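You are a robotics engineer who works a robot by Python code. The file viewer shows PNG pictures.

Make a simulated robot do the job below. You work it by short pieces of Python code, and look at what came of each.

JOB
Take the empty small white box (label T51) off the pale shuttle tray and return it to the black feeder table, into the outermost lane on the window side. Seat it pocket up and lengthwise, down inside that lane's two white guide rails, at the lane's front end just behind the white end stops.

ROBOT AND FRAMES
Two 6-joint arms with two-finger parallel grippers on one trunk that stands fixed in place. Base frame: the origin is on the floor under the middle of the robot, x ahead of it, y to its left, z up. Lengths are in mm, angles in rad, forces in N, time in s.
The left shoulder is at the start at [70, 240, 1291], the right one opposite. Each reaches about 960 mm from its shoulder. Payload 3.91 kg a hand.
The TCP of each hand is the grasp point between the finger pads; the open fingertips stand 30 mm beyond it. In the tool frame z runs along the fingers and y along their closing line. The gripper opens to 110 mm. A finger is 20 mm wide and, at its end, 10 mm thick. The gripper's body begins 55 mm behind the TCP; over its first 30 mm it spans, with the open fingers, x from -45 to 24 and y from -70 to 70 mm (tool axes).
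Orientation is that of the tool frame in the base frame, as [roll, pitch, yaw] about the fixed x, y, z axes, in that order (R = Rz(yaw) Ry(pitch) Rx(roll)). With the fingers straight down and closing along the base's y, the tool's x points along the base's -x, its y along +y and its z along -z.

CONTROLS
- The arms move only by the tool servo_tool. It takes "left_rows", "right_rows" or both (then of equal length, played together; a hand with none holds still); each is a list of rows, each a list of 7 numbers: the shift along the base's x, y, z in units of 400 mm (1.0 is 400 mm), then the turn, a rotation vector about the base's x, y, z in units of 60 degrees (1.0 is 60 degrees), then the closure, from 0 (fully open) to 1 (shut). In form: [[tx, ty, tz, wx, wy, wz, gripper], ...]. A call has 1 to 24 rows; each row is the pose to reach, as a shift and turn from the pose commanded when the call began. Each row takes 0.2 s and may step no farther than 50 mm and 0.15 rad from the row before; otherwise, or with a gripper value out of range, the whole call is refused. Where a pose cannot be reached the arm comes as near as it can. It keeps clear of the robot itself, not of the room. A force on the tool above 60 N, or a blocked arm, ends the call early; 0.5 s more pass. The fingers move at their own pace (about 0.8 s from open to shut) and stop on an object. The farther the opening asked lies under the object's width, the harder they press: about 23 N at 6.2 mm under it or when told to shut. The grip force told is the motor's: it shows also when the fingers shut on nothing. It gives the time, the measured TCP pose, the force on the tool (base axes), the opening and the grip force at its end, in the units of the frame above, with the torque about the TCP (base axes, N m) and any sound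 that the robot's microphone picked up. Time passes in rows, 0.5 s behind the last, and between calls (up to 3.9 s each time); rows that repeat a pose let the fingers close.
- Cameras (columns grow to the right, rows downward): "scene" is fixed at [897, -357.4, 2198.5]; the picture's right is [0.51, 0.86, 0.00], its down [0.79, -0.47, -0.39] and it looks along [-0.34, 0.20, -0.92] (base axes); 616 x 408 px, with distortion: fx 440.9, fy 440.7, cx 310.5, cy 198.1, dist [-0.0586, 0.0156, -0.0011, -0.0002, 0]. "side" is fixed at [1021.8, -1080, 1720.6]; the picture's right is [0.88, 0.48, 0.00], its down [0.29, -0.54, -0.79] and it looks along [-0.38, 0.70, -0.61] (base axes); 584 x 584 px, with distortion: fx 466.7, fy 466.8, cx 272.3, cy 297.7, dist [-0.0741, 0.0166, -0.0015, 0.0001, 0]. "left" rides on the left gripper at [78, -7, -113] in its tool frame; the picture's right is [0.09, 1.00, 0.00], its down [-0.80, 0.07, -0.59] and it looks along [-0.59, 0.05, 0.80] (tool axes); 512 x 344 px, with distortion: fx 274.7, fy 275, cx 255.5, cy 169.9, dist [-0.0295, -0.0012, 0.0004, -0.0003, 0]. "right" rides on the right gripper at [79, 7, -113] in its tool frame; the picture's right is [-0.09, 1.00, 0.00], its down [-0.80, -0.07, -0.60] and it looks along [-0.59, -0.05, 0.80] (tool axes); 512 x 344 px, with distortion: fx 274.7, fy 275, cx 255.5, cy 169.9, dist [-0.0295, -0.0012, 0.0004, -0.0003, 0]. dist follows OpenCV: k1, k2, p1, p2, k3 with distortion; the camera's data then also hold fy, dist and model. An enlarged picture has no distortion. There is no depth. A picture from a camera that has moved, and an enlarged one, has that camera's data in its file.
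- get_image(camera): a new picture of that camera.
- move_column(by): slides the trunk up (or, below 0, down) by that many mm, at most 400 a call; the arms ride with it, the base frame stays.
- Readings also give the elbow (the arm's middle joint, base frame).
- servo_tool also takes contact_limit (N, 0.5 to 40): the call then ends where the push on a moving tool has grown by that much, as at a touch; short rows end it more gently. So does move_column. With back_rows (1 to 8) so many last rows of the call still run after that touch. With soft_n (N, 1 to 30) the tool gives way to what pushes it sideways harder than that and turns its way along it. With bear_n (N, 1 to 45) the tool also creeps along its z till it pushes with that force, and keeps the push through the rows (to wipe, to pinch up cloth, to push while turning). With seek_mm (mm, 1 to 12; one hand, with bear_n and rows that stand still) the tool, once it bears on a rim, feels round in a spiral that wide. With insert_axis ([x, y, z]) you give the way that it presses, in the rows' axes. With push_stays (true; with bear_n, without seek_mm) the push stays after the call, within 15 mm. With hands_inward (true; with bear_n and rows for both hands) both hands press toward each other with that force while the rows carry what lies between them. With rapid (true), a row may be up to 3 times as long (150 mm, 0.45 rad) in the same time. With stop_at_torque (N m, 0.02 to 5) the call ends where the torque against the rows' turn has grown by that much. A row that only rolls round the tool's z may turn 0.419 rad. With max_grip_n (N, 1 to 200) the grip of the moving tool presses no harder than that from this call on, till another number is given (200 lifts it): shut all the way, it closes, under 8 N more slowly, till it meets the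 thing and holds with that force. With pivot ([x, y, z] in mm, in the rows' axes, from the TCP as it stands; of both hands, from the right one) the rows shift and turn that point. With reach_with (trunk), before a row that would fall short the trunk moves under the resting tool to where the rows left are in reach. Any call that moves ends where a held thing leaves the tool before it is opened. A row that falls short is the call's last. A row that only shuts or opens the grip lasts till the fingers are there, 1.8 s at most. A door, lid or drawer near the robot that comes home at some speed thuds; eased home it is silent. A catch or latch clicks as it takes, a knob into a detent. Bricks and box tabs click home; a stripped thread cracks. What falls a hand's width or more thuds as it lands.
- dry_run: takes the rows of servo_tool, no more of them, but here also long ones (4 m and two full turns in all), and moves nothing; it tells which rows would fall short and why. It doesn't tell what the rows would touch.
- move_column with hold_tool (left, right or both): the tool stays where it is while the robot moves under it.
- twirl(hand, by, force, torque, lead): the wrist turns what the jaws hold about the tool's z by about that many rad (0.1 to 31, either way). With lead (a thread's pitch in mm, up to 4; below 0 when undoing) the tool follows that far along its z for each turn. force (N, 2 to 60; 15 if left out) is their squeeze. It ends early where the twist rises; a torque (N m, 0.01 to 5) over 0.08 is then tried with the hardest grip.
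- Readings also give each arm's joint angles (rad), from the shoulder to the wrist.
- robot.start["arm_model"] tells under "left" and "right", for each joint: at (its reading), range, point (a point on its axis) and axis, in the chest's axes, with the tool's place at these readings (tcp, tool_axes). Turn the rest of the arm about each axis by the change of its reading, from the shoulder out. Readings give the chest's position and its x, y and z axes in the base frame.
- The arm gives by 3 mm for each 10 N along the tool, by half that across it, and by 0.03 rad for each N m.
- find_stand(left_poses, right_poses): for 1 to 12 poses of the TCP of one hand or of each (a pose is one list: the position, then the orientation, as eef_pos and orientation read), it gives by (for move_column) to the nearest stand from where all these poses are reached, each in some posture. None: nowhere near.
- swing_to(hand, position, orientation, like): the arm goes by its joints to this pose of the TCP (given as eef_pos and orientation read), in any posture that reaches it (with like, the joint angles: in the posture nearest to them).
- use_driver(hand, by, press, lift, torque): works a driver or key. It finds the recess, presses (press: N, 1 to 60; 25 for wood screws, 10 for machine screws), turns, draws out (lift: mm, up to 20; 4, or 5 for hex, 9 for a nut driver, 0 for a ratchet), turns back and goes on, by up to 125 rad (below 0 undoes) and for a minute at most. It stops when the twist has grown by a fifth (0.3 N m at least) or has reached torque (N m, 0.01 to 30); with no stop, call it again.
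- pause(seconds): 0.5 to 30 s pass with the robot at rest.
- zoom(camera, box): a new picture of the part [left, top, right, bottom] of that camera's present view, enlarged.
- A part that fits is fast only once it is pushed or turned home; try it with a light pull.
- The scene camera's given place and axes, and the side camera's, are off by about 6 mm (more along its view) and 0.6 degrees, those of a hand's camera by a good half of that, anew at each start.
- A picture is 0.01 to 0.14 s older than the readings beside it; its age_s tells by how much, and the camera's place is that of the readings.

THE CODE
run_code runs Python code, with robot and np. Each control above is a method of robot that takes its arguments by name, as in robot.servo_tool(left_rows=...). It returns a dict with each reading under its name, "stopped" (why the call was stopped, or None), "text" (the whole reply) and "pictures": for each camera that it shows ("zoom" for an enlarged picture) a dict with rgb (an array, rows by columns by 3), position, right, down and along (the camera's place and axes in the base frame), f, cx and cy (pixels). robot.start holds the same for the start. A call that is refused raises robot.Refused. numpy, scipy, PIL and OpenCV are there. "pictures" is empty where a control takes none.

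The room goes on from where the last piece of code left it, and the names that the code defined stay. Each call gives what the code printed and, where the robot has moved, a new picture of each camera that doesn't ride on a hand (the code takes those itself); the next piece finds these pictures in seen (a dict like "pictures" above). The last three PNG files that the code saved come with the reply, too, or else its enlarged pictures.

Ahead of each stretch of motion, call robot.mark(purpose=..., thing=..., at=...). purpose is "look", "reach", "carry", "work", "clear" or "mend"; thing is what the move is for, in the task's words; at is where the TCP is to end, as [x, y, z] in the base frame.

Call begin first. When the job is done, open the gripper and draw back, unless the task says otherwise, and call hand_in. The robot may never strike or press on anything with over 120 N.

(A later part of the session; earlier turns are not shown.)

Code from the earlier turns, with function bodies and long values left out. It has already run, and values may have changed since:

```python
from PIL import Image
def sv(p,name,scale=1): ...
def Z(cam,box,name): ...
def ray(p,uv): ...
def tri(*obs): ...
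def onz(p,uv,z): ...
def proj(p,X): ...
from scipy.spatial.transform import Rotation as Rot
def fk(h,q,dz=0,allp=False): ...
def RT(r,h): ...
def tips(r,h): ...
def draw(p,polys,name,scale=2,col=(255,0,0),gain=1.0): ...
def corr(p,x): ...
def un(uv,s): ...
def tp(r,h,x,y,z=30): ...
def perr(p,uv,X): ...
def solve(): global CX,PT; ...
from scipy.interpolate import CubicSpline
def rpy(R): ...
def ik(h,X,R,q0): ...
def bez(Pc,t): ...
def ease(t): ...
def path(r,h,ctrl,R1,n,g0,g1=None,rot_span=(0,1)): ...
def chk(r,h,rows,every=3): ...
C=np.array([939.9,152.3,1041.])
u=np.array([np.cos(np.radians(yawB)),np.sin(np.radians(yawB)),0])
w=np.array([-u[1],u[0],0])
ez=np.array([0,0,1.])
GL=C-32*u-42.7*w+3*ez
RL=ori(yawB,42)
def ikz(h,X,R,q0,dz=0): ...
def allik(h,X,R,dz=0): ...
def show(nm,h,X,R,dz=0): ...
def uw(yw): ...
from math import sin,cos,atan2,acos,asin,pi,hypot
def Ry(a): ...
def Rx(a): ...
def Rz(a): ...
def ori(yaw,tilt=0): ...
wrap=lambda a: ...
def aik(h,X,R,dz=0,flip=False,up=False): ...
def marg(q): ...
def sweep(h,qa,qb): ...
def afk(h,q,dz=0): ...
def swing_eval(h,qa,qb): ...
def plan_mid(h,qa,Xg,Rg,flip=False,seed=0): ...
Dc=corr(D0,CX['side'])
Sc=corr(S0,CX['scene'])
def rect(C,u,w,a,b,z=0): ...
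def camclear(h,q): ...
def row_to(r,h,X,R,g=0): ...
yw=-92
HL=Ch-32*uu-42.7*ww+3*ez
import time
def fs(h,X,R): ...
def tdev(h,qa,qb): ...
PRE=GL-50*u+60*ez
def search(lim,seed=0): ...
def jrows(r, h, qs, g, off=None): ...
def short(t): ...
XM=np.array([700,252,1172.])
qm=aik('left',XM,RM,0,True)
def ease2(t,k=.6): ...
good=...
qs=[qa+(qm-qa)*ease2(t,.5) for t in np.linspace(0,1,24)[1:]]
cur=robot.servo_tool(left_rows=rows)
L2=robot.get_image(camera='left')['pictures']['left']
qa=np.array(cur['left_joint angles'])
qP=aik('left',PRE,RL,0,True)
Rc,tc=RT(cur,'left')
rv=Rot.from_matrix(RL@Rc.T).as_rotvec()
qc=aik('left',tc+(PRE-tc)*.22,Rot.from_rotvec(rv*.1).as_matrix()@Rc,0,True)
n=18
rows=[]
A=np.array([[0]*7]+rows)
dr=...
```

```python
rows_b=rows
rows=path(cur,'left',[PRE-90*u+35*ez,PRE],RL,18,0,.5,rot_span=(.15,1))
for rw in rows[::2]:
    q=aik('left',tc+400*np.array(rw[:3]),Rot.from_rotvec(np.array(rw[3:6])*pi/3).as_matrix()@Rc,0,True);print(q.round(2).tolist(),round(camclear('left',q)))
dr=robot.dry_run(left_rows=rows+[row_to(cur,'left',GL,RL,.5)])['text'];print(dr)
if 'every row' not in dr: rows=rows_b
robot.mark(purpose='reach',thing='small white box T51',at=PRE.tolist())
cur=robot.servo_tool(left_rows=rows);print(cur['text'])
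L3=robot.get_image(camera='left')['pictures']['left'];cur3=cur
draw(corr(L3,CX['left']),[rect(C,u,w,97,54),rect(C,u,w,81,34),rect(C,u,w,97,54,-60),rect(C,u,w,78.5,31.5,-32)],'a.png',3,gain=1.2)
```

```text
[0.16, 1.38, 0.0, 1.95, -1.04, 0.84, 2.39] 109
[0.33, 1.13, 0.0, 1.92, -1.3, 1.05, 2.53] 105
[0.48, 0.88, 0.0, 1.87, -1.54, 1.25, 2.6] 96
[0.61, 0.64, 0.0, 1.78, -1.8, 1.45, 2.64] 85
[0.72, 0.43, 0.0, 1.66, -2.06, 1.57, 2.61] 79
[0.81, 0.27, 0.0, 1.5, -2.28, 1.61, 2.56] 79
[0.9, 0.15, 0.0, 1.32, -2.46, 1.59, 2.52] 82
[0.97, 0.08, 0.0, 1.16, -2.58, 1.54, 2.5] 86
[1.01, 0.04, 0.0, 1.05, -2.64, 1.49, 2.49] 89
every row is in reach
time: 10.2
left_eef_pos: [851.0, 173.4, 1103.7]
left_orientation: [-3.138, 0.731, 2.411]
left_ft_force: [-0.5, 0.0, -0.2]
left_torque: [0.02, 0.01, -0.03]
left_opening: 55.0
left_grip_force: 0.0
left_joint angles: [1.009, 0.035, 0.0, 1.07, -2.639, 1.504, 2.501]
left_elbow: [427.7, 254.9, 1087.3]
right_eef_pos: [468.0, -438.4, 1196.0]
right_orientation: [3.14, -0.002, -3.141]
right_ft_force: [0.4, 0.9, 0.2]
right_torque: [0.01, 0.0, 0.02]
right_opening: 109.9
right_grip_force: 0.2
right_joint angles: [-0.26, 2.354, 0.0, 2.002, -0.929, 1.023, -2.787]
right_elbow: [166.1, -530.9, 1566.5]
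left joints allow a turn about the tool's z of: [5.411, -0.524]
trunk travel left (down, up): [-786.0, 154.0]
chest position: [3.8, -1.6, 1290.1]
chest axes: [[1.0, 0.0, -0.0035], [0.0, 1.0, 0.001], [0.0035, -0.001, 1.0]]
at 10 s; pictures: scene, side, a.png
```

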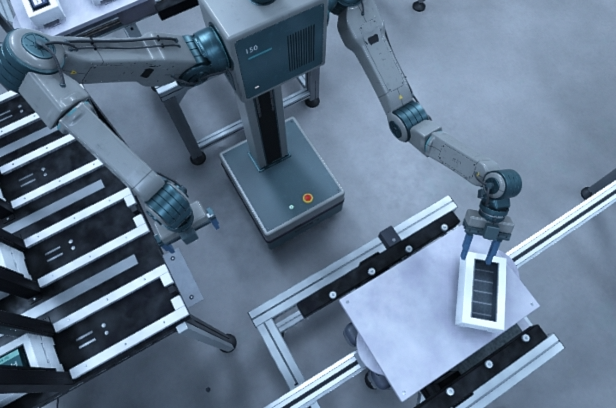

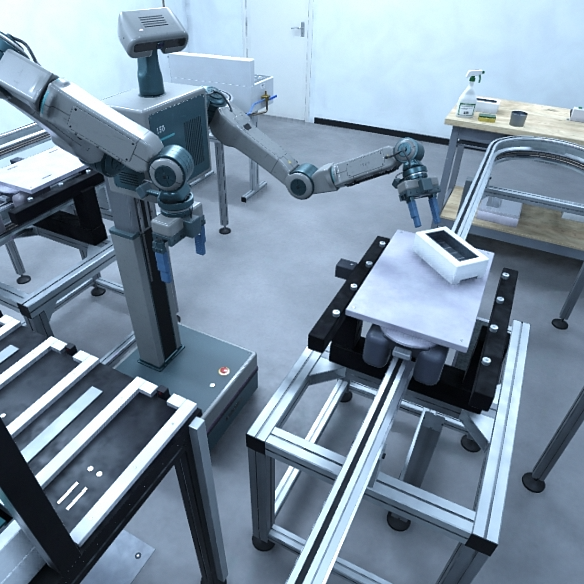

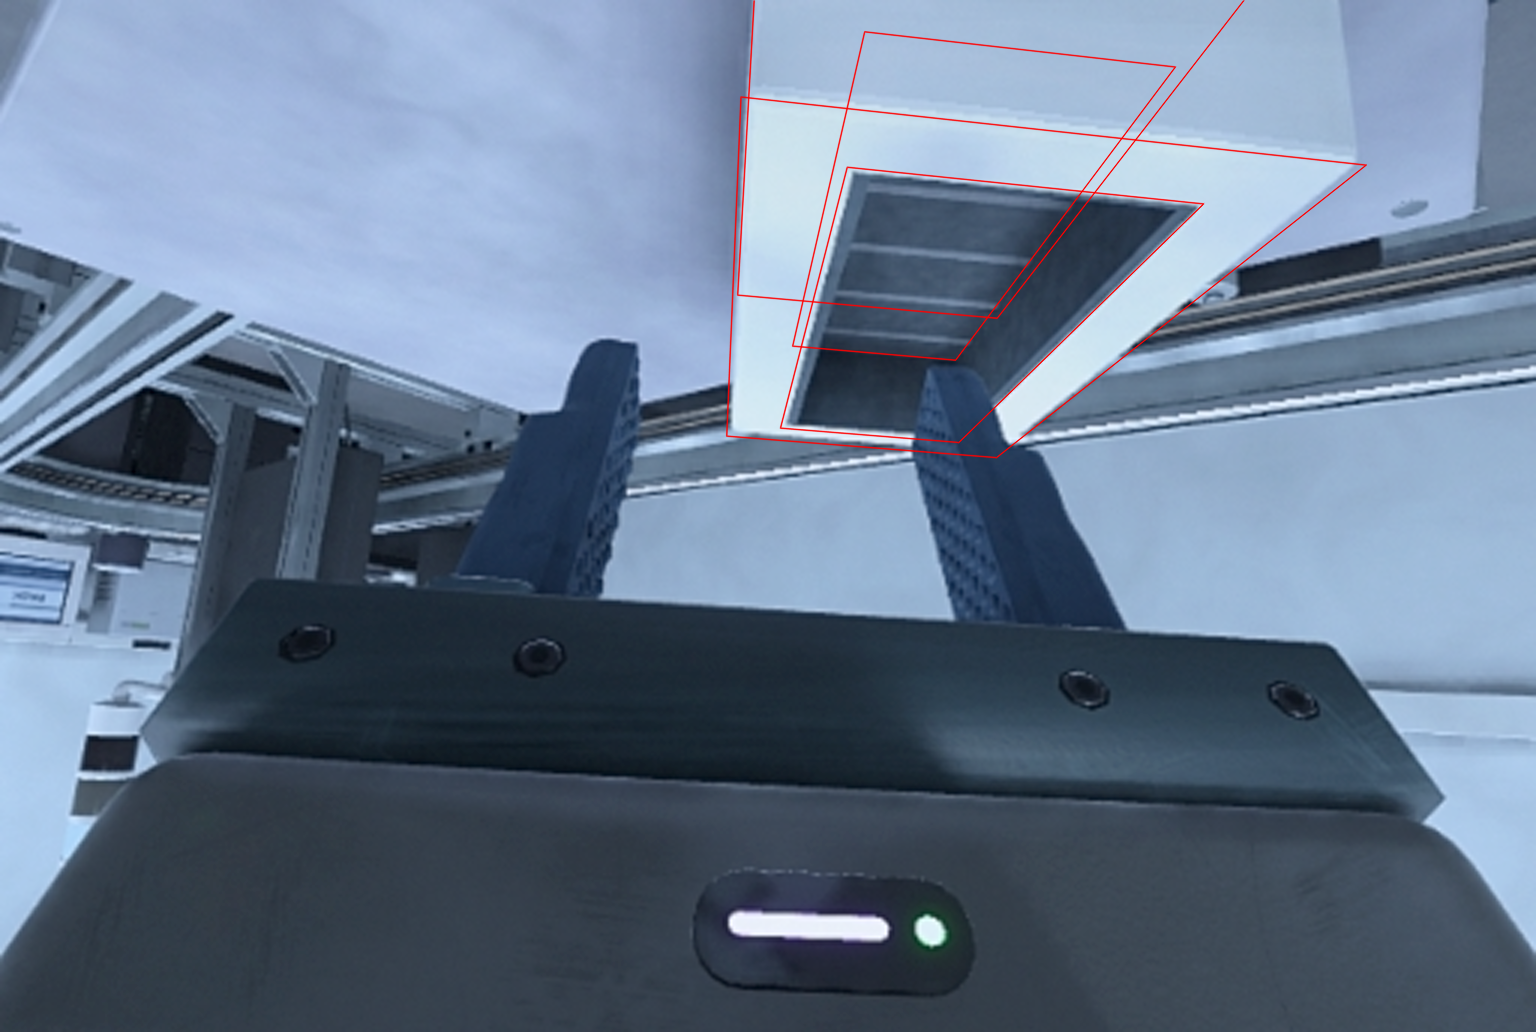

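```python
for dz in(0,90):
  for tr in(22,28):
   for Ch,yw in(([772,-105,1076.],-92),):
    Ch=np.array(Ch);uu,ww=uw(yw)
    HL=Ch-32*uu-42.7*ww+3*ez;HR=Ch+18*uu+42.7*ww+4*ez;RR=ori(yw,-tr)
    print('dz',dz,'tr',tr)
    q=aik('left',HL,ori(yw,42),dz,True);q2=aik('left',HL-50*uu+50*ez,ori(yw,42),dz,True)
    print(' HL',q.round(2).tolist(),round(camclear('left',q)),' out',q2.round(2).tolist(),round(camclear('left',q2)))
    print(' HR',aik('right',HR,RR,dz,True).round(2).tolist(),' pre',aik('right',HR-50*RR[:,2],RR,dz,True).round(2).tolist())
    LP=np.array([520,-717,1000.])
    for t in np.linspace(0,1,6):
        X=bez([HR,[800,-400,1080],[660,-620,1040],LP],t);q=aik('right',X,ori(-90,-tr),dz,True);print('   ',X,q.round(2).tolist(),round(camclear('right',q)),afk('right',q,dz)[2])
    q=aik('right',LP-38*ez,ori(-90,-tr),dz,True);print('  seat',q.round(2).tolist(),afk('right',q,dz)[2:])
L2c=corr(L2,CX['left'])
def unf(uv): return (511-un(uv,3)[0],343-un(uv,3)[1])
print('rail rear end',onz(Dc,(78,548),911),onz(Sc,(73,379),911),onz(Sc,(56,332),911))
```

```text
dz 0 tr 22
 HL [0.98, -0.3, 0.0, 1.0, -2.58, 1.79, 1.96] 98  out [1.02, -0.23, 0.0, 1.08, -2.49, 1.91, 2.01] 92
 HR [1.23, -0.06, 0.0, 0.63, -2.77, 1.8, -1.38]  pre [1.28, -0.04, 0.0, 0.65, -2.75, 1.88, -1.37]
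    [ 814.  -124.5 1080. ] [1.24, -0.06, 0.0, 0.6, -2.77, 1.8, -1.42] 110 [ 462.4 -214.7 1178.7]
    [ 791.5 -282.6 1075.5] [1.17, 0.17, 0.0, 0.74, -2.66, 1.93, -1.56] 109 [ 448.3 -307.6 1151.3]
    [ 744.8 -424.1 1063.4] [1.09, 0.39, 0.0, 0.8, -2.55, 2.0, -1.7] 106 [ 414.6 -395.2 1134.9]
    [ 679.9 -545.9 1045.4] [1.0, 0.6, 0.0, 0.83, -2.42, 2.02, -1.84] 101 [ 364.4 -471.1 1126. ]
    [ 603.  -644.6 1023.7] [0.87, 0.79, 0.0, 0.83, -2.28, 2.01, -1.97] 96 [ 302.5 -531.9 1123.1]
    [ 520. -717. 1000.] [0.69, 0.97, 0.0, 0.84, -2.09, 1.95, -2.07] 92 [ 231.4 -578.  1125.8]
  seat [0.66, 0.94, 0.0, 0.79, -2.12, 1.89, -2.11] (array([ 232.8, -571.4, 1114.4]), array([ 519.9, -788.3, 1138. ]))
dz 0 tr 28
 HL [0.98, -0.3, 0.0, 1.0, -2.58, 1.79, 1.96] 98  out [1.02, -0.23, 0.0, 1.08, -2.49, 1.91, 2.01] 92
 HR [1.21, -0.04, 0.0, 0.64, -2.65, 1.79, -1.38]  pre [1.26, -0.0, 0.0, 0.66, -2.63, 1.86, -1.37]
    [ 814.  -124.5 1080. ] [1.23, -0.04, 0.0, 0.6, -2.65, 1.79, -1.42] 110 [ 461.4 -224.9 1173.5]
    [ 791.5 -282.6 1075.5] [1.17, 0.19, 0.0, 0.71, -2.55, 1.91, -1.55] 109 [ 446.8 -317.6 1152.5]
    [ 744.8 -424.1 1063.4] [1.1, 0.41, 0.0, 0.75, -2.44, 1.99, -1.7] 106 [ 413.7 -402.9 1140.7]
    [ 679.9 -545.9 1045.4] [1.03, 0.61, 0.0, 0.74, -2.34, 2.02, -1.85] 100 [ 366.2 -475.3 1135.4]
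    [ 603.  -644.6 1023.7] [0.92, 0.79, 0.0, 0.72, -2.23, 2.02, -2.0] 94 [ 309.7 -532.1 1134. ]
    [ 520. -717. 1000.] [0.76, 0.96, 0.0, 0.72, -2.08, 1.99, -2.12] 88 [ 245.6 -574.8 1133.9]
  seat [0.74, 0.93, 0.0, 0.65, -2.11, 1.93, -2.18] (array([ 249.4, -568. , 1124.3]), array([ 519.9, -806.3, 1129.6]))
dz 90 tr 22
 HL [0.89, -0.29, 0.0, 0.91, -2.6, 1.66, 1.84] 105  out [0.91, -0.22, 0.0, 1.03, -2.53, 1.8, 1.89] 100
 HR [1.16, -0.06, 0.0, 0.52, -2.78, 1.64, -1.45]  pre [1.18, -0.04, 0.0, 0.61, -2.77, 1.75, -1.43]
    [ 814.  -124.5 1080. ] [1.18, -0.06, 0.0, 0.48, -2.78, 1.63, -1.49] 110 [ 454.3 -215.3 1243.5]
    [ 791.5 -282.6 1075.5] [1.09, 0.16, 0.0, 0.64, -2.68, 1.77, -1.63] 109 [ 436.4 -305.7 1212. ]
    [ 744.8 -424.1 1063.4] [1.01, 0.38, 0.0, 0.7, -2.56, 1.84, -1.77] 106 [ 402.6 -390.1 1196.6]
    [ 679.9 -545.9 1045.4] [0.92, 0.57, 0.0, 0.71, -2.44, 1.86, -1.92] 102 [ 355.8 -462.2 1190.7]
    [ 603.  -644.6 1023.7] [0.81, 0.75, 0.0, 0.69, -2.32, 1.84, -2.07] 97 [ 301.3 -518.5 1190.5]
    [ 520. -717. 1000.] [0.66, 0.9, 0.0, 0.68, -2.17, 1.8, -2.19] 92 [ 241.3 -560.  1191.8]
  seat [0.68, 0.86, 0.0, 0.56, -2.22, 1.73, -2.26] (array([ 253.8, -550. , 1187.1]), array([ 519.9, -788.3, 1138. ]))
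dz 90 tr 28
 HL [0.89, -0.29, 0.0, 0.91, -2.6, 1.66, 1.84] 105  out [0.91, -0.22, 0.0, 1.03, -2.53, 1.8, 1.89] 100
 HR [1.15, -0.04, 0.0, 0.52, -2.67, 1.62, -1.47]  pre [1.17, -0.0, 0.0, 0.61, -2.65, 1.73, -1.44]
    [ 814.  -124.5 1080. ] [1.17, -0.04, 0.0, 0.48, -2.67, 1.62, -1.51] 110 [ 453.8 -225.4 1240.7]
    [ 791.5 -282.6 1075.5] [1.1, 0.18, 0.0, 0.6, -2.57, 1.76, -1.65] 109 [ 436.5 -315.2 1216.1]
    [ 744.8 -424.1 1063.4] [1.03, 0.39, 0.0, 0.63, -2.46, 1.83, -1.8] 106 [ 404.4 -397.2 1205.9]
    [ 679.9 -545.9 1045.4] [0.97, 0.58, 0.0, 0.6, -2.37, 1.86, -1.96] 100 [ 361.8 -465.7 1204.4]
    [ 603.  -644.6 1023.7] [0.88, 0.75, 0.0, 0.55, -2.29, 1.85, -2.13] 93 [ 314.4 -518.2 1207.1]
    [ 520. -717. 1000.] [0.76, 0.88, 0.0, 0.51, -2.18, 1.83, -2.27] 86 [ 263.2 -556.3 1207.4]
  seat [0.84, 0.84, 0.0, 0.31, -2.28, 1.73, -2.39] (array([ 285.9, -545.9, 1215.9]), array([ 519.9, -806.3, 1129.6]))
rail rear end [ 566.9 -929.2  911. ] [ 563.3 -923.4  911. ] [ 417.8 -923.4  911. ]
at 10 s; pictures: none, as the robot has not moved
```

```python
TR=25;SR=10
def right_path(r,Xp,Rp,dz,off,tf=.36,ef=1.95,q0f=.0,n=24,g1=.55,ang=.35):
    qa=np.array(r['right_joint angles']);Rc,tc=RT(r,'right');qP=aik('right',Xp,Rp,dz,True)
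    rv=Rot.from_matrix(Rp@Rc.T).as_rotvec()
    # shoulder/elbow joints through the level-elbow posture, tool turning evenly
    kn=[0,tf,1];sp=CubicSpline(kn,np.array([qa[[0,1,3]],[q0f,pi/2,ef],qP[[0,1,3]]]),bc_type='not-a-knot')
    d0=tc-afk('right',qa,dz)[0];rows=[];info=[]
    for i in range(1,n+1):
        e=ease2(i/n,.7);a=sp(e);W=afk('right',[a[0],a[1],0,a[2],0,0,0],dz)[3]
        R=Rot.from_rotvec(rv*e).as_matrix()@Rc
        o=np.array([np.interp(e,[0,tf*.7,tf*1.3,1],[d0[k],off[k],off[k],0]) for k in range(3)])
        X=W+190*R[:,2]+o;rows.append(row_to(r,'right',X,R,float(g1*min(1,1.3*e))))
        q=aik('right',X-o,R,dz,True,a[1]>pi/2);info.append((X,q.round(2).tolist(),round(camclear('right',q))))
    return rows,info
Ch=np.array([772,-105,1080.]);yw=-92;uu,ww=uw(yw)
HR=Ch+SR*uu+42.3*ww+4.5*ez;RR=ori(yw,-TR);PR=HR-55*RR[:,2]
rows,info=right_path(cur,PR-70*ez,RR,0,[0,0,0],tf=.25,ef=2.1,q0f=.05)
for i in info: print(*i)
A=np.array([[0]*7]+rows);print(np.linalg.norm(np.diff(A[:,:3],axis=0),axis=1).max()*400)
print(robot.dry_run(right_rows=rows)['text'])
```

```text
[ 458.4 -443.5 1190.4] [-0.24, 2.3, 0.0, 2.02, -0.97, 1.06, -2.74] 102
[ 446.9 -449.8 1182.6] [-0.21, 2.22, 0.0, 2.04, -1.04, 1.1, -2.68] 101
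[ 433.9 -455.9 1173. ] [-0.18, 2.13, 0.0, 2.06, -1.11, 1.17, -2.6] 100
[ 420.9 -460.9 1162.1] [-0.14, 2.02, 0.0, 2.08, -1.18, 1.25, -2.52] 99
[ 409.2 -464.3 1150.4] [-0.09, 1.9, 0.0, 2.09, -1.26, 1.34, -2.43] 98
[ 400.5 -466.  1138.3] [-0.03, 1.76, 0.0, 2.1, -1.33, 1.45, -2.34] 97
[ 396.8 -466.2 1125.5] [0.03, 1.62, 0.0, 2.1, -1.4, 1.58, -2.25] 96
[ 398.1 -464.9 1113.3] [0.09, 1.48, 0.0, 2.09, -1.46, 1.69, -2.16] 95
[ 405.1 -462.1 1101.9] [0.16, 1.34, 0.0, 2.07, -1.53, 1.82, -2.07] 95
[ 418.4 -458.  1091.5] [0.24, 1.19, 0.0, 2.03, -1.61, 1.94, -2.0] 95
[ 438.1 -452.1 1082.1] [0.32, 1.05, 0.0, 1.97, -1.69, 2.05, -1.93] 95
[ 464.1 -444.  1073.9] [0.4, 0.91, 0.0, 1.91, -1.79, 2.15, -1.88] 95
[ 495.8 -432.9 1067. ] [0.48, 0.78, 0.0, 1.82, -1.91, 2.22, -1.84] 95
[ 532.4 -417.9 1061.5] [0.56, 0.66, 0.0, 1.72, -2.04, 2.26, -1.81] 95
[ 572.3 -398.4 1057.7] [0.65, 0.54, 0.0, 1.61, -2.18, 2.28, -1.79] 96
[ 613.8 -374.  1055.5] [0.73, 0.44, 0.0, 1.49, -2.3, 2.26, -1.77] 97
[ 654.7 -344.9 1054.9] [0.81, 0.35, 0.0, 1.37, -2.42, 2.23, -1.74] 100
[ 693.  -312.2 1055.7] [0.89, 0.26, 0.0, 1.24, -2.51, 2.17, -1.69] 102
[ 727.  -277.4 1057.4] [0.96, 0.19, 0.0, 1.11, -2.57, 2.1, -1.64] 105
[ 755.4 -242.4 1059.4] [1.02, 0.12, 0.0, 0.99, -2.63, 2.03, -1.58] 108
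[ 777.9 -209.4 1061.2] [1.08, 0.07, 0.0, 0.88, -2.66, 1.95, -1.53] 109
[ 794.6 -180.3 1062.7] [1.13, 0.03, 0.0, 0.78, -2.68, 1.88, -1.48] 110
[ 806.1 -156.6 1063.7] [1.17, -0.01, 0.0, 0.7, -2.7, 1.83, -1.43] 110
[ 813.2 -139.7 1064.2] [1.2, -0.03, 0.0, 0.64, -2.71, 1.78, -1.41] 110
50.36728055822175
right hand would fall short: row 15, 16, 17, 18, 19, 20, 21, 22, 23, 24 (row 15: joint 2 at its end (1 is at the shoulder); short by 13.0 mm and 0.017 rad; another posture of the arm reaches the last pose; with reach_with the robot looks for a place from which the rows are in reach)
at 10 s; pictures: scene, side
```

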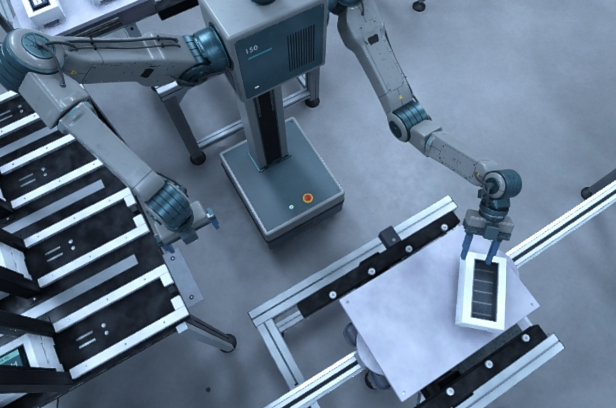

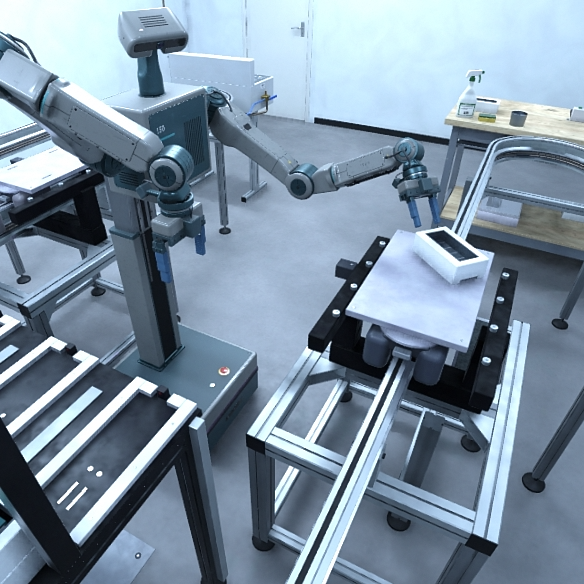

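```python
from scipy.interpolate import PchipInterpolator
def right_path(r,Xp,Rp,dz,off,tf=.3,qf=(0.03,pi/2,0,1.98,-1.5,1.4,-2.3),n=24,g1=.55,k=.55):
    qa=np.array(r['right_joint angles']);Rc,tc=RT(r,'right');qP=aik('right',Xp,Rp,dz,True)
    sp=CubicSpline([0,tf,1],np.array([qa,qf,qP]))
    d0=tc-afk('right',qa,dz)[0];rows=[];info=[]
    for i in range(1,n+1):
        e=ease2(i/n,k);q=sp(e);X,R,_,_=afk('right',q,dz)
        o=np.array([np.interp(e,[0,tf*.7,tf*1.3,1],[d0[j],off[j],off[j],0]) for j in range(3)])
        rows.append(row_to(r,'right',X+o,R,float(g1*min(1,1.3*e))));info.append((X+o,q.round(2).tolist(),round(camclear('right',q))))
    return rows,info
def mstep(rows):
    A=np.array([[0]*7]+rows);return round(np.linalg.norm(np.diff(A[:,:3],axis=0),axis=1).max()*400,1),round(np.linalg.norm(np.diff(A[:,3:6],axis=0),axis=1).max()*pi/3,3)
for o in(0,.5,1,1.5,2,2.5,3,4):
    rows,info=right_path(cur,PR-70*ez,RR,0,[-o,-o*.5,0])
    print(o,mstep(rows),short(robot.dry_run(right_rows=rows)['text']))
for i in info: print(*i)
```

```text
0 (np.float64(51.3), np.float64(0.141)) right hand would fall short: row 17, 18, 19, 20, 21, 22, 23, 24 (row 17: joint 2 at its end (1 is at the shoulder); short by 38.0 mm and 0.07 rad
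0.5 (np.float64(51.3), np.float64(0.141)) right hand would fall short: row 8 (row 8: the arm can't take that pose from this posture; short by 8.0 mm and 0.052 rad
1 (np.float64(51.3), np.float64(0.141)) right hand would fall short: row 9 (row 9: the arm can't take that pose from this posture; short by 20.0 mm and 0.122 rad
1.5 (np.float64(51.4), np.float64(0.141)) right hand would fall short: row 8, 17, 18, 19, 20, 21, 22, 23, 24 (row 8: the arm can't take that pose from this posture; short by 9.0 mm and 0.052 rad
2 (np.float64(51.4), np.float64(0.141)) right hand would fall short: row 8, 9, 17, 18, 19, 20, 21, 22, 23, 24 (row 8: the arm can't take that pose from this posture; short by 17.0 mm and 0.105 rad
2.5 (np.float64(51.4), np.float64(0.141)) right hand would fall short: row 8, 9, 17, 18, 19, 20, 21, 22, 23, 24 (row 8: the arm can't take that pose from this posture; short by 17.0 mm and 0.105 rad
3 (np.float64(51.5), np.float64(0.141)) right hand would fall short: row 8, 9 (row 8: the arm can't take that pose from this posture; short by 18.0 mm and 0.105 rad
4 (np.float64(51.5), np.float64(0.141)) right hand would fall short: row 7, 8, 9 (row 7: the arm can't take that pose from this posture; short by 5.0 mm and 0.035 rad
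[ 459.6 -444.6 1189.8] [-0.24, 2.3, 0.0, 2.01, -0.97, 1.05, -2.75] 102
[ 450.9 -451.8 1182.3] [-0.22, 2.22, 0.0, 2.02, -1.02, 1.09, -2.7] 101
[ 442.9 -459.7 1173.8] [-0.2, 2.14, 0.0, 2.03, -1.08, 1.14, -2.65] 100
[ 436.8 -467.9 1164.2] [-0.16, 2.04, 0.0, 2.03, -1.15, 1.18, -2.59] 100
[ 433.5 -476.3 1154. ] [-0.13, 1.94, 0.0, 2.03, -1.23, 1.23, -2.53] 99
[ 433.9 -484.8 1143.3] [-0.08, 1.83, 0.0, 2.02, -1.31, 1.29, -2.46] 99
[ 439.9 -493.  1131.4] [-0.03, 1.71, 0.0, 2.01, -1.4, 1.34, -2.39] 99
[ 450.8 -500.9 1119.1] [0.02, 1.59, 0.0, 1.98, -1.49, 1.39, -2.31] 100
[ 466.1 -508.  1106.4] [0.08, 1.46, 0.0, 1.95, -1.58, 1.44, -2.24] 101
[ 485.7 -513.7 1093.4] [0.15, 1.34, 0.0, 1.9, -1.67, 1.49, -2.16] 102
[ 509.5 -516.9 1080.1] [0.22, 1.21, 0.0, 1.85, -1.77, 1.54, -2.08] 103
[ 536.8 -516.4 1066.5] [0.29, 1.08, 0.0, 1.78, -1.86, 1.58, -2.01] 104
[ 567.4 -511.  1052.9] [0.37, 0.96, 0.0, 1.7, -1.96, 1.62, -1.94] 105
[ 600.4 -499.2 1040. ] [0.46, 0.83, 0.0, 1.62, -2.05, 1.65, -1.87] 107
[ 635.2 -480.1 1028.8] [0.54, 0.71, 0.0, 1.52, -2.14, 1.68, -1.8] 108
[ 670.3 -453.3 1020.4] [0.63, 0.6, 0.0, 1.42, -2.22, 1.71, -1.74] 108
[ 704.3 -419.2 1015.8] [0.71, 0.49, 0.0, 1.31, -2.31, 1.73, -1.68] 109
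[ 735.3 -379.1 1015.3] [0.8, 0.39, 0.0, 1.2, -2.38, 1.75, -1.62] 109
[ 761.8 -335.1 1019. ] [0.88, 0.3, 0.0, 1.09, -2.45, 1.76, -1.57] 110
[ 782.7 -289.5 1026.1] [0.96, 0.21, 0.0, 0.98, -2.52, 1.77, -1.53] 110
[ 797.6 -245.1 1035.4] [1.03, 0.14, 0.0, 0.88, -2.58, 1.78, -1.49] 110
[ 806.9 -204.1 1045.6] [1.1, 0.07, 0.0, 0.79, -2.63, 1.78, -1.46] 110
[ 811.7 -168.5 1055.5] [1.15, 0.02, 0.0, 0.71, -2.67, 1.78, -1.43] 110
[ 813.2 -139.7 1064.2] [1.2, -0.03, 0.0, 0.64, -2.71, 1.79, -1.4] 110
at 10 s; pictures: scene, side
```

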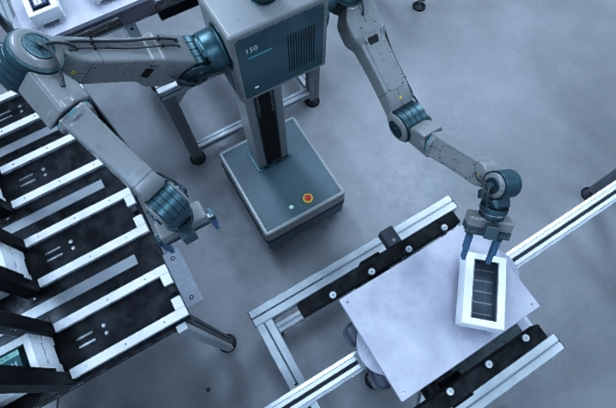

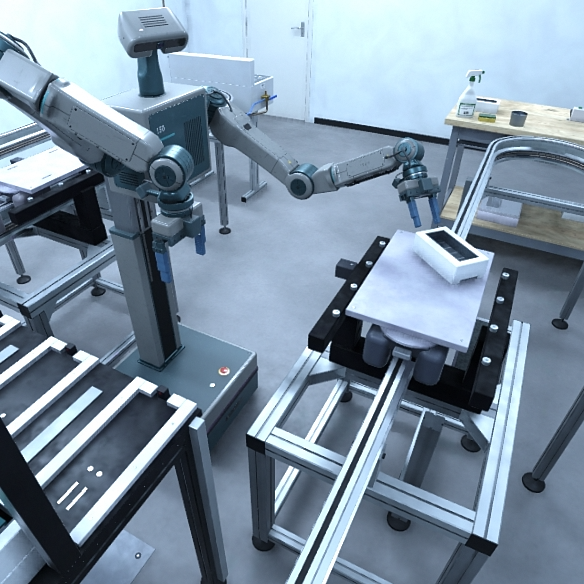

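```python
L3c=corr(L3,CX['left']);B=np.array([u,w,ez])
for nm,uv in(('outer near',(750,97)),('outer far',(731,432)),('liner in near',(866,180)),('liner in far',(797,421)),('liner out near',(852,172)),('other liner out',(1198,208)),('other outer',(1358,160))):
    print(nm,(onz(L3c,un(uv,3),1040.5)-C)@B.T)
GL=C-32*u-42.0*w+3*ez
rows=path(cur,'left',[GL],RL,7,.5)
rows+=[rows[-1][:6]+[1.0]]*2
robot.mark(purpose='reach',thing='small white box T51',at=GL.tolist())
cur=robot.servo_tool(left_rows=rows);print(cur['text'])
L4=robot.get_image(camera='left')['pictures']['left'];cur4=cur
draw(corr(L4,CX['left']),[rect(C,u,w,96.5,53),rect(C,u,w,81,34)],'a.png',2,gain=1.2)
b=Z('side',[390,180,510,300],'b.png')
```

```text
outer near [-96.5 -52.5  -0.5]
outer far [ 93.3 -52.2  -0.5]
liner in near [-76.8 -29.7  -0.5]
liner in far [ 72.9 -28.4  -0.5]
liner out near [-78.8 -32.7  -0.5]
other liner out [-78.7  34.4  -0.5]
other outer [-97.3  52.4  -0.5]
time: 13.2
left_eef_pos: [886.5, 143.8, 1045.0]
left_orientation: [-3.138, 0.734, 2.412]
left_ft_force: [-0.1, -0.2, 0.2]
left_mean force: [-0.44, -0.31, 0.02]
left_torque: [0.12, 0.1, 0.01]
left_opening: 23.7
left_grip_force: 23.7
left_joint angles: [1.059, -0.014, 0.0, 0.791, -2.665, 1.288, 2.417]
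left_elbow: [437.7, 233.6, 1107.3]
right_eef_pos: [468.0, -438.4, 1196.0]
right_orientation: [3.14, -0.002, -3.141]
right_ft_force: [-0.3, -0.3, 0.0]
right_mean force: [-0.09, 0.1, 0.01]
right_torque: [0.04, 0.02, 0.04]
right_opening: 109.9
right_grip_force: 0.1
right_joint angles: [-0.26, 2.356, 0.0, 2.002, -0.929, 1.023, -2.787]
right_elbow: [166.1, -530.9, 1566.5]
left joints allow a turn about the tool's z of: [5.411, -0.524]
trunk travel left (down, up): [-786.0, 154.0]
chest position: [3.8, -1.7, 1290.1]
chest axes: [[1.0, 0.0, -0.0035], [0.0, 1.0, 0.0012], [0.0035, -0.0012, 1.0]]
b.png (584, 584, 3) {'position': array([ 1021.8, -1080. ,  1720.6]), 'right': array([0.9, 0.5, 0. ]), 'down': array([ 0.3, -0.5, -0.8]), 'along': array([-0.4,  0.7, -0.6]), 'f': 2182.1, 'cx': -552.9, 'cy': 566.8, 'age_s': 0.042}
at 13 s; pictures: scene, side, a.png, b.png
```

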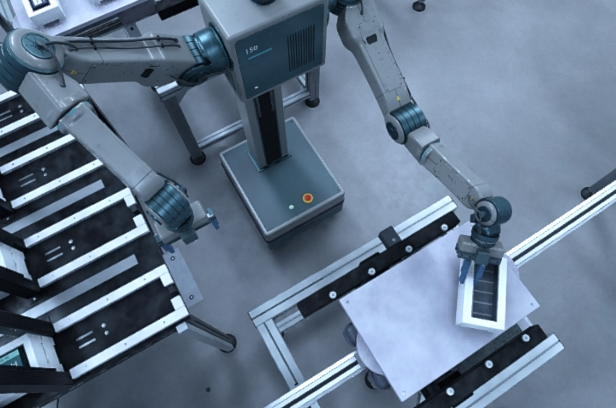

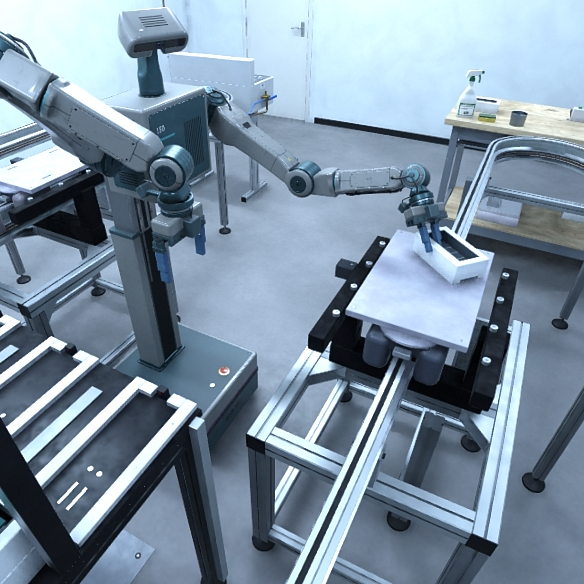

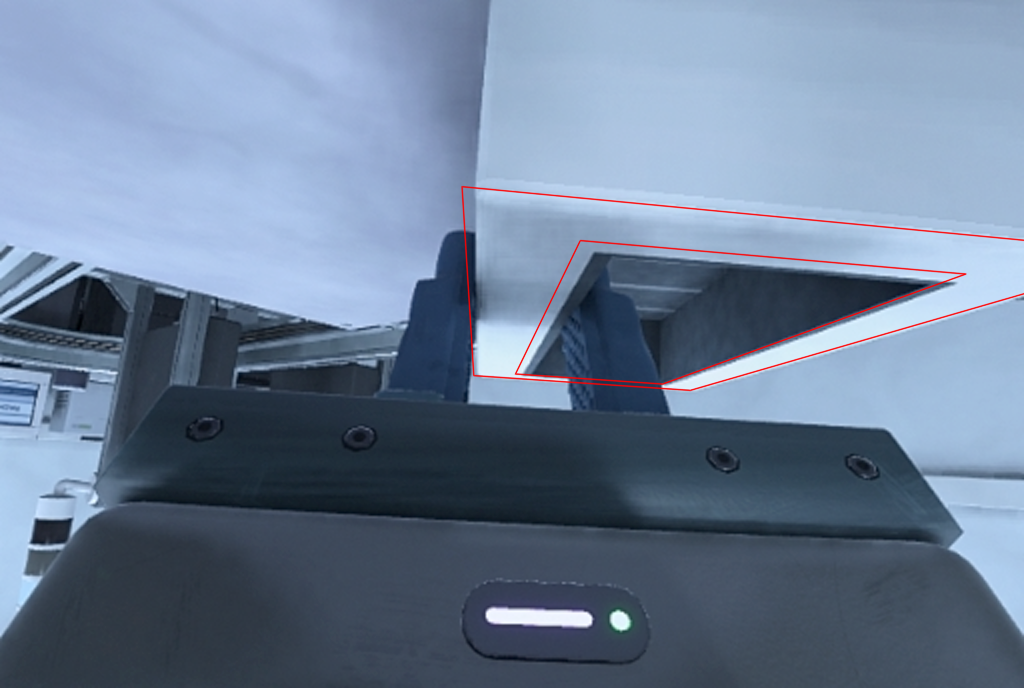

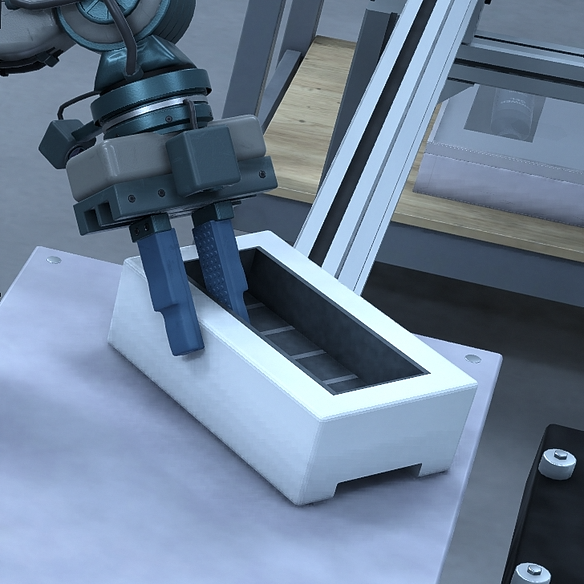

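```python
robot.mark(purpose='carry',thing='small white box T51',at=(np.array(cur['left_eef_pos'])+70*ez).tolist())
cur=robot.move_column(by=70);print(cur['text'])
L5=robot.get_image(camera='left')['pictures']['left'];cur5=cur
dd=np.array(cur['left_eef_pos'])-cur4['left_eef_pos']
draw(corr(L5,CX['left']),[rect(C+dd,u,w,96.5,53),rect(C+dd,u,w,81,34)],'a.png',2,gain=1.2)
zd5=Z('side',[395,165,515,285],'x.png');draw(corr(zd5,CX['side']),[rect(C+dd,u,w,96.5,53),rect(C+dd,u,w,81,34)],'b.png')
zs5=Z('scene',[440,230,560,350],'x.png');draw(corr(zs5,CX['scene']),[rect(C+dd,u,w,96.5,53),rect(C+dd,u,w,81,34)],'c.png')
```

```text
time: 14.7
left_eef_pos: [888.9, 143.0, 1113.2]
left_orientation: [-3.14, 0.729, 2.407]
left_ft_force: [-0.3, -0.5, -1.8]
left_torque: [-0.03, 0.08, -0.02]
left_opening: 23.7
left_grip_force: 22.9
left_joint angles: [1.061, -0.014, 0.0, 0.789, -2.669, 1.29, 2.416]
left_elbow: [437.9, 231.9, 1178.6]
right_eef_pos: [468.2, -436.9, 1265.4]
right_orientation: [3.14, -0.004, -3.141]
right_ft_force: [-0.1, -0.7, 0.1]
right_torque: [0.01, 0.01, -0.01]
right_opening: 109.9
right_grip_force: 0.2
right_joint angles: [-0.26, 2.353, 0.0, 2.004, -0.93, 1.023, -2.786]
right_elbow: [164.5, -532.4, 1637.5]
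trunk travel left (down, up): [-856.0, 84.0]
chest position: [6.2, -1.4, 1360.8]
chest axes: [[1.0, 0.0, -0.0041], [0.0, 1.0, 0.0013], [0.0041, -0.0013, 1.0]]
x.png (584, 584, 3) {'position': array([ 1021.8, -1080. ,  1720.6]), 'right': array([0.9, 0.5, 0. ]), 'down': array([ 0.3, -0.5, -0.8]), 'along': array([-0.4,  0.7, -0.6]), 'f': 2174.2, 'cx': -574.7, 'cy': 637.6, 'age_s': 0.045}
x.png (411, 616, 3) {'position': array([ 897. , -357.4, 2198.5]), 'right': array([0.5, 0.9, 0. ]), 'down': array([ 0.8, -0.5, -0.4]), 'along': array([-0.3,  0.2, -0.9]), 'f': 1460.8, 'cx': -331.8, 'cy': -106.5, 'age_s': 0.055}
at 15 s; pictures: scene, side, b.png, x.png, c.png
```

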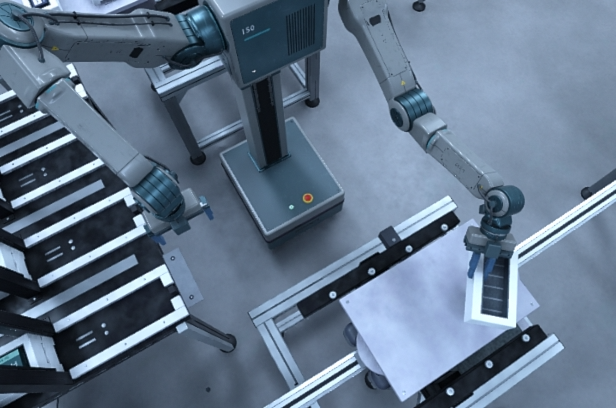

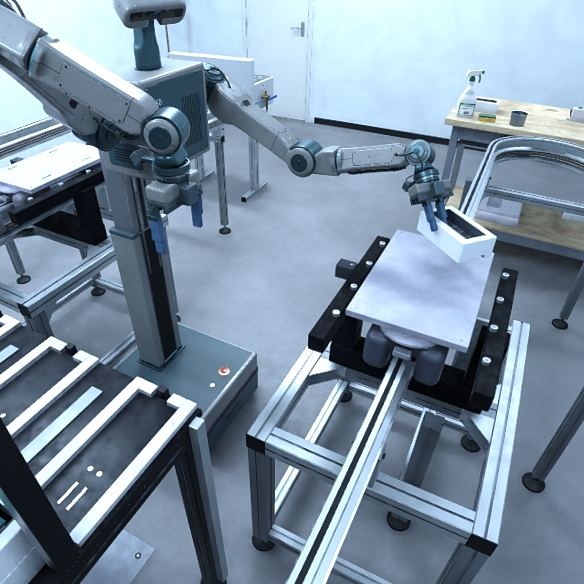

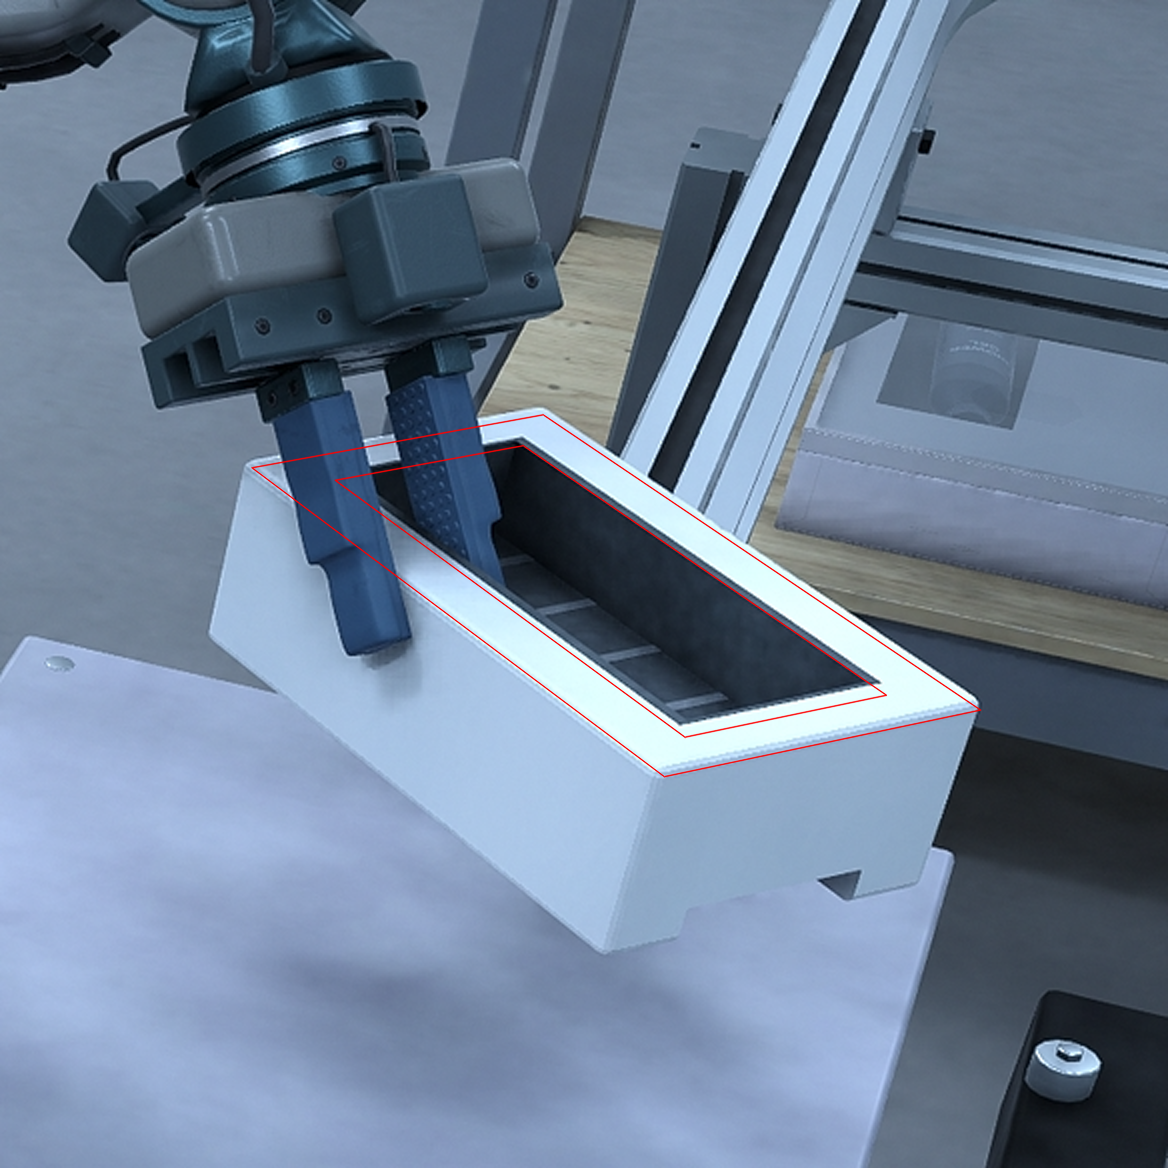

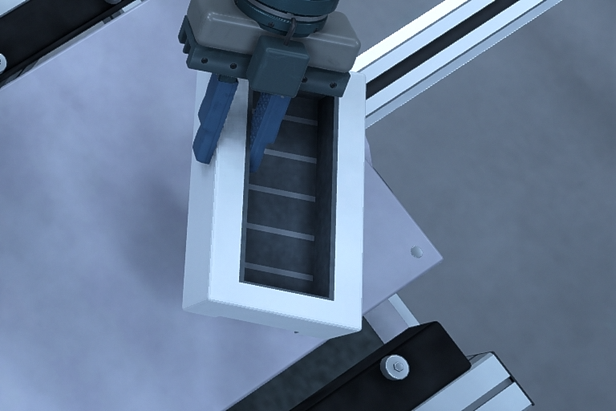

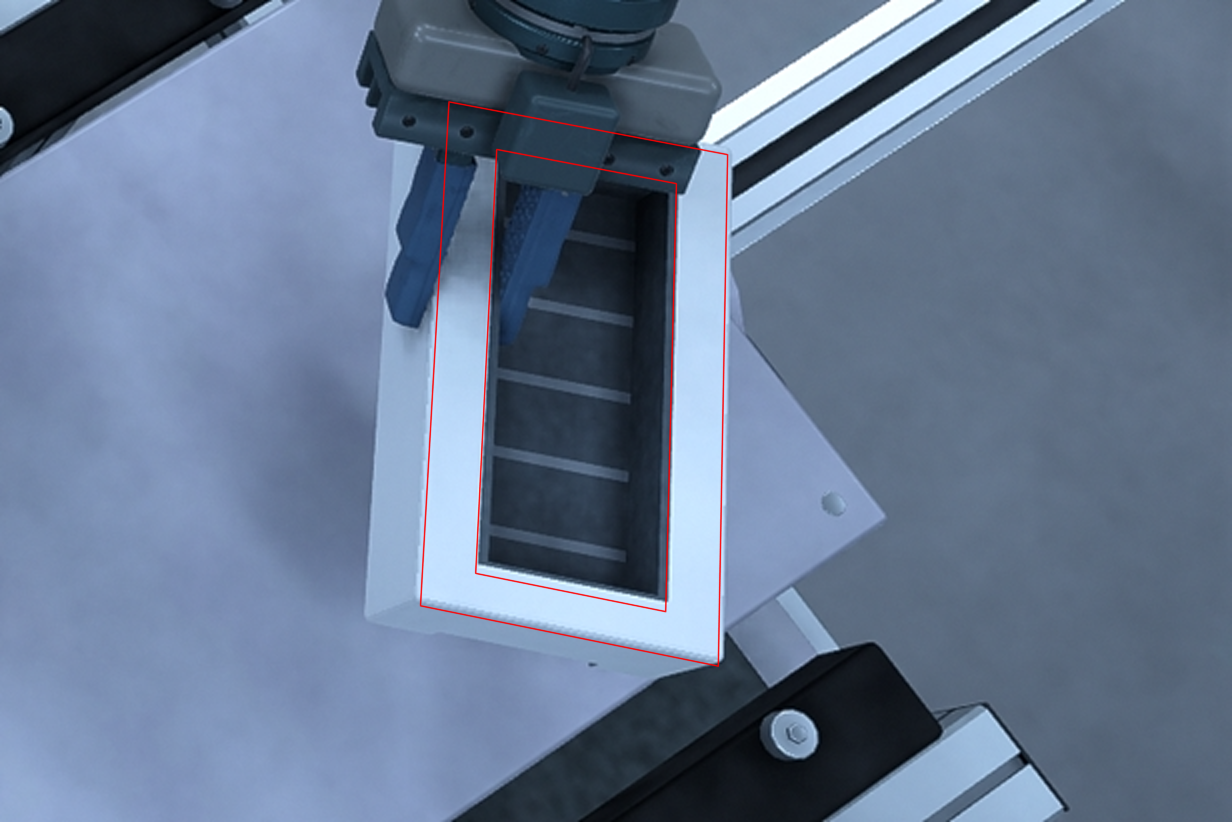

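```python
DZ=70
Rl,tl_=RT(cur,'left');Cb=C+dd-1.5*u+0.5*w;Rb=np.array([u,w,ez]).T
BL=(Rl.T@Rb,Rl.T@(Cb-tl_))   # box in left tool
Ch=np.array([772,-105,1076.]);yw=-91;uu,ww=uw(yw);Rbh=np.array([uu,ww,ez]).T
RHL=Rbh@BL[0].T;HL=Ch-RHL@BL[1];print(HL,aik('left',HL,RHL,DZ,True).round(2).tolist())
SR=8;HR=Ch+SR*uu+41.5*ww+4.5*ez;RR=ori(yw,-TR);PR=HR-62*RR[:,2]
lrows=path(cur,'left',[(tl_+HL)/2+[15,-10,5],HL],RHL,20,1.0);lrows+=[lrows[-1]]*4
def right_path(r,Xp,Rp,dz,off,tf,qf,n=24,g1=.55,k=.5):
    qa=np.array(r['right_joint angles']);Rc,tc=RT(r,'right');qP=aik('right',Xp,Rp,dz,True)
    sp=CubicSpline([0,tf,1],np.array([qa,qf,qP]))
    d0=tc-afk('right',qa,dz)[0];rows=[];info=[]
    for i in range(1,n+1):
        e=ease2(i/n,k);q=sp(e);X,R,_,_=afk('right',q,dz)
        o=np.array([np.interp(e,[0,tf*.7,tf*1.3,1],[d0[j],d0[j]+off[j],d0[j]+off[j],0]) for j in range(3)])
        b=np.clip((e-tf-.1)/(.9-tf),0,1);o[2]+=55*np.sin(pi*b**1.5)
        rows.append(row_to(r,'right',X+o,R,float(g1*min(1,1.3*e))));info.append((X+o,R))
    return rows,info
rng=np.random.default_rng(1);found=[];t0=time.time()
for it in range(150):
    o=rng.uniform(1.5,5);par=dict(off=[-o,-o*.3,0],tf=rng.uniform(.26,.36),qf=(rng.uniform(-.12,.1),pi/2,0,rng.uniform(1.9,2.05),-1.5,1.4,-2.3),k=rng.uniform(.35,.55))
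    rows,info=right_path(cur,PR,RR,DZ,**par);ms=mstep(rows)
    if ms[0]>49.5 or ms[1]>.148: continue
    t=robot.dry_run(right_rows=rows,left_rows=lrows)['text']
    if 'every row' in t: found.append((par,rows,info));print('ok',it,round(o,2),round(par['tf'],2),np.round(par['qf'],2).tolist(),ms)
    elif it<12: print(round(o,2),short(t))
    if len(found)>=5 or time.time()-t0>100: break
print(it,len(found))
```

```text
[ 730.   -71.8 1080. ] [0.9, -0.3, 0.0, 0.95, -2.61, 1.69, 1.89]
ok 3 3.09 0.27 [-0.03, 1.57, 0.0, 1.93, -1.5, 1.4, -2.3] (np.float64(49.3), np.float64(0.127))
4.13 right hand would fall short: row 17, 18, 19, 20, 21, 22, 23, 24 (row 17: joint 2 at its end (1 is at the shoulder); short by 42.0 mm and 0.087 rad
ok 6 3.31 0.27 [0.02, 1.57, 0.0, 2.02, -1.5, 1.4, -2.3] (np.float64(45.8), np.float64(0.135))
4.71 right hand would fall short: row 16, 17, 18, 19, 20, 21, 22, 23, 24 (row 16: joint 2 at its end (1 is at the shoulder); short by 11.0 mm and 0.017 rad
ok 12 2.46 0.26 [0.02, 1.57, 0.0, 2.01, -1.5, 1.4, -2.3] (np.float64(45.3), np.float64(0.135))
ok 13 2.49 0.28 [0.02, 1.57, 0.0, 2.02, -1.5, 1.4, -2.3] (np.float64(47.6), np.float64(0.14))
ok 19 2.97 0.27 [0.02, 1.57, 0.0, 1.96, -1.5, 1.4, -2.3] (np.float64(47.8), np.float64(0.133))
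19 5
at 15 s; pictures: scene, side
```

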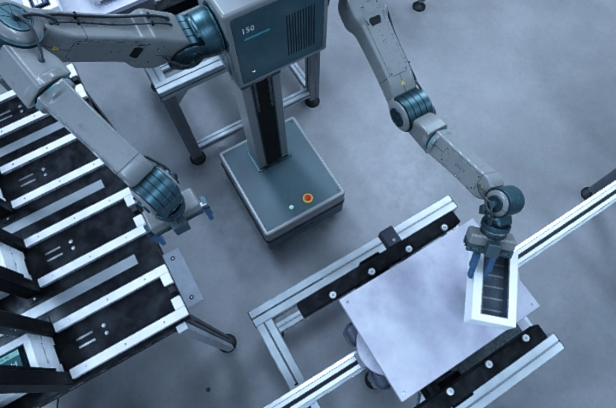

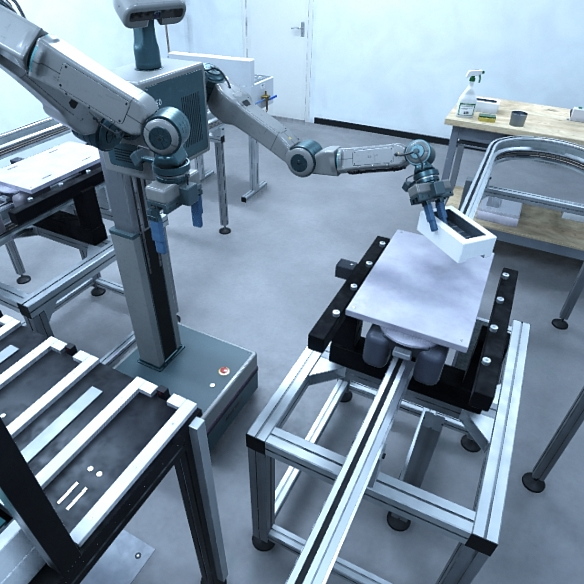

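```python
par,rrows,info=found[1]
for i,((X,R),rw) in enumerate(zip(info,rrows)):
    o=55*(1-rw[6])+10;zmin=min((X+R@np.array([x,y,30.]))[2] for x in(-10,10) for y in(-o,o))
    lw=lrows[i];Rl_=Rot.from_rotvec(np.array(lw[3:6])*pi/3).as_matrix()@Rl
    print(i,X,round(zmin),'box',tl_+400*np.array(lw[:3])+Rl_@BL[1])
idx=list(range(14))+[15,17,19,21,23]
rr=[rrows[i] for i in idx]+[row_to(cur,'right',HR,RR,.55)];ll=[lrows[i] for i in idx]+[lrows[-1]]
rr+=[rr[-1]];ll+=[row_to(cur,'left',HL-80*RHL[:,2],RHL,.5)]
for X in([745,-430,1060],[520,-708,1000],[520,-708,960]):
    rr.append(row_to(cur,'right',X,ori(-90,-TR),1));ll.append(ll[-1])
print(robot.dry_run(right_rows=rr,left_rows=ll)['text'])
```

```text
0 [ 458.3 -444.5 1256.7] 1226 box [ 940.6  150.8 1109. ]
1 [ 448.9 -452.4 1246.6] 1214 box [ 938.1  145.  1108.5]
2 [ 441.1 -460.3 1235.3] 1202 box [ 934.   135.9 1107.7]
3 [ 436.1 -467.9 1223. ] 1188 box [ 928.4  123.8 1106.7]
4 [ 434.7 -474.9 1210.1] 1174 box [ 921.4  109.4 1105.3]
5 [ 437.9 -481.2 1196.8] 1159 box [ 913.    93.  1103.7]
6 [ 446.1 -486.6 1183.5] 1144 box [ 903.4   75.1 1101.8]
7 [ 459.1 -490.9 1170.4] 1129 box [ 892.7   56.2 1099.7]
8 [ 476.4 -494.  1157.7] 1115 box [ 881.    36.8 1097.4]
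9 [ 497.7 -495.3 1147.2] 1103 box [ 868.5   17.2 1095. ]
10 [ 522.5 -494.1 1141.5] 1096 box [ 855.5   -2.1 1092.5]
11 [ 550.5 -489.5 1138.7] 1093 box [ 842.2  -20.6 1089.9]
12 [ 581.  -480.6 1138.1] 1092 box [ 829.1  -38.1 1087.3]
13 [ 613.3 -466.4 1138.9] 1093 box [ 816.3  -54.2 1084.8]
14 [ 646.5 -446.3 1140.7] 1095 box [ 804.5  -68.6 1082.4]
15 [ 679.5 -420.2 1142.7] 1099 box [ 793.8  -81.  1080.3]
16 [ 710.9 -388.7 1144.5] 1102 box [ 784.9  -91.1 1078.5]
17 [ 739.3 -352.8 1145.6] 1105 box [ 778.   -98.6 1077.2]
18 [ 763.6 -314.  1145.8] 1107 box [ 773.5 -103.3 1076.3]
19 [ 783.  -274.2 1144.9] 1108 box [ 772. -105. 1076.]
20 [ 797.1 -235.3 1143.2] 1108 box [ 772. -105. 1076.]
21 [ 806.3 -199.1 1141. ] 1107 box [ 772. -105. 1076.]
22 [ 811.2 -166.9 1138.6] 1106 box [ 772. -105. 1076.]
23 [ 813.  -139.9 1136.5] 1105 box [ 772. -105. 1076.]
every row is in reach
at 15 s; pictures: scene, side
```

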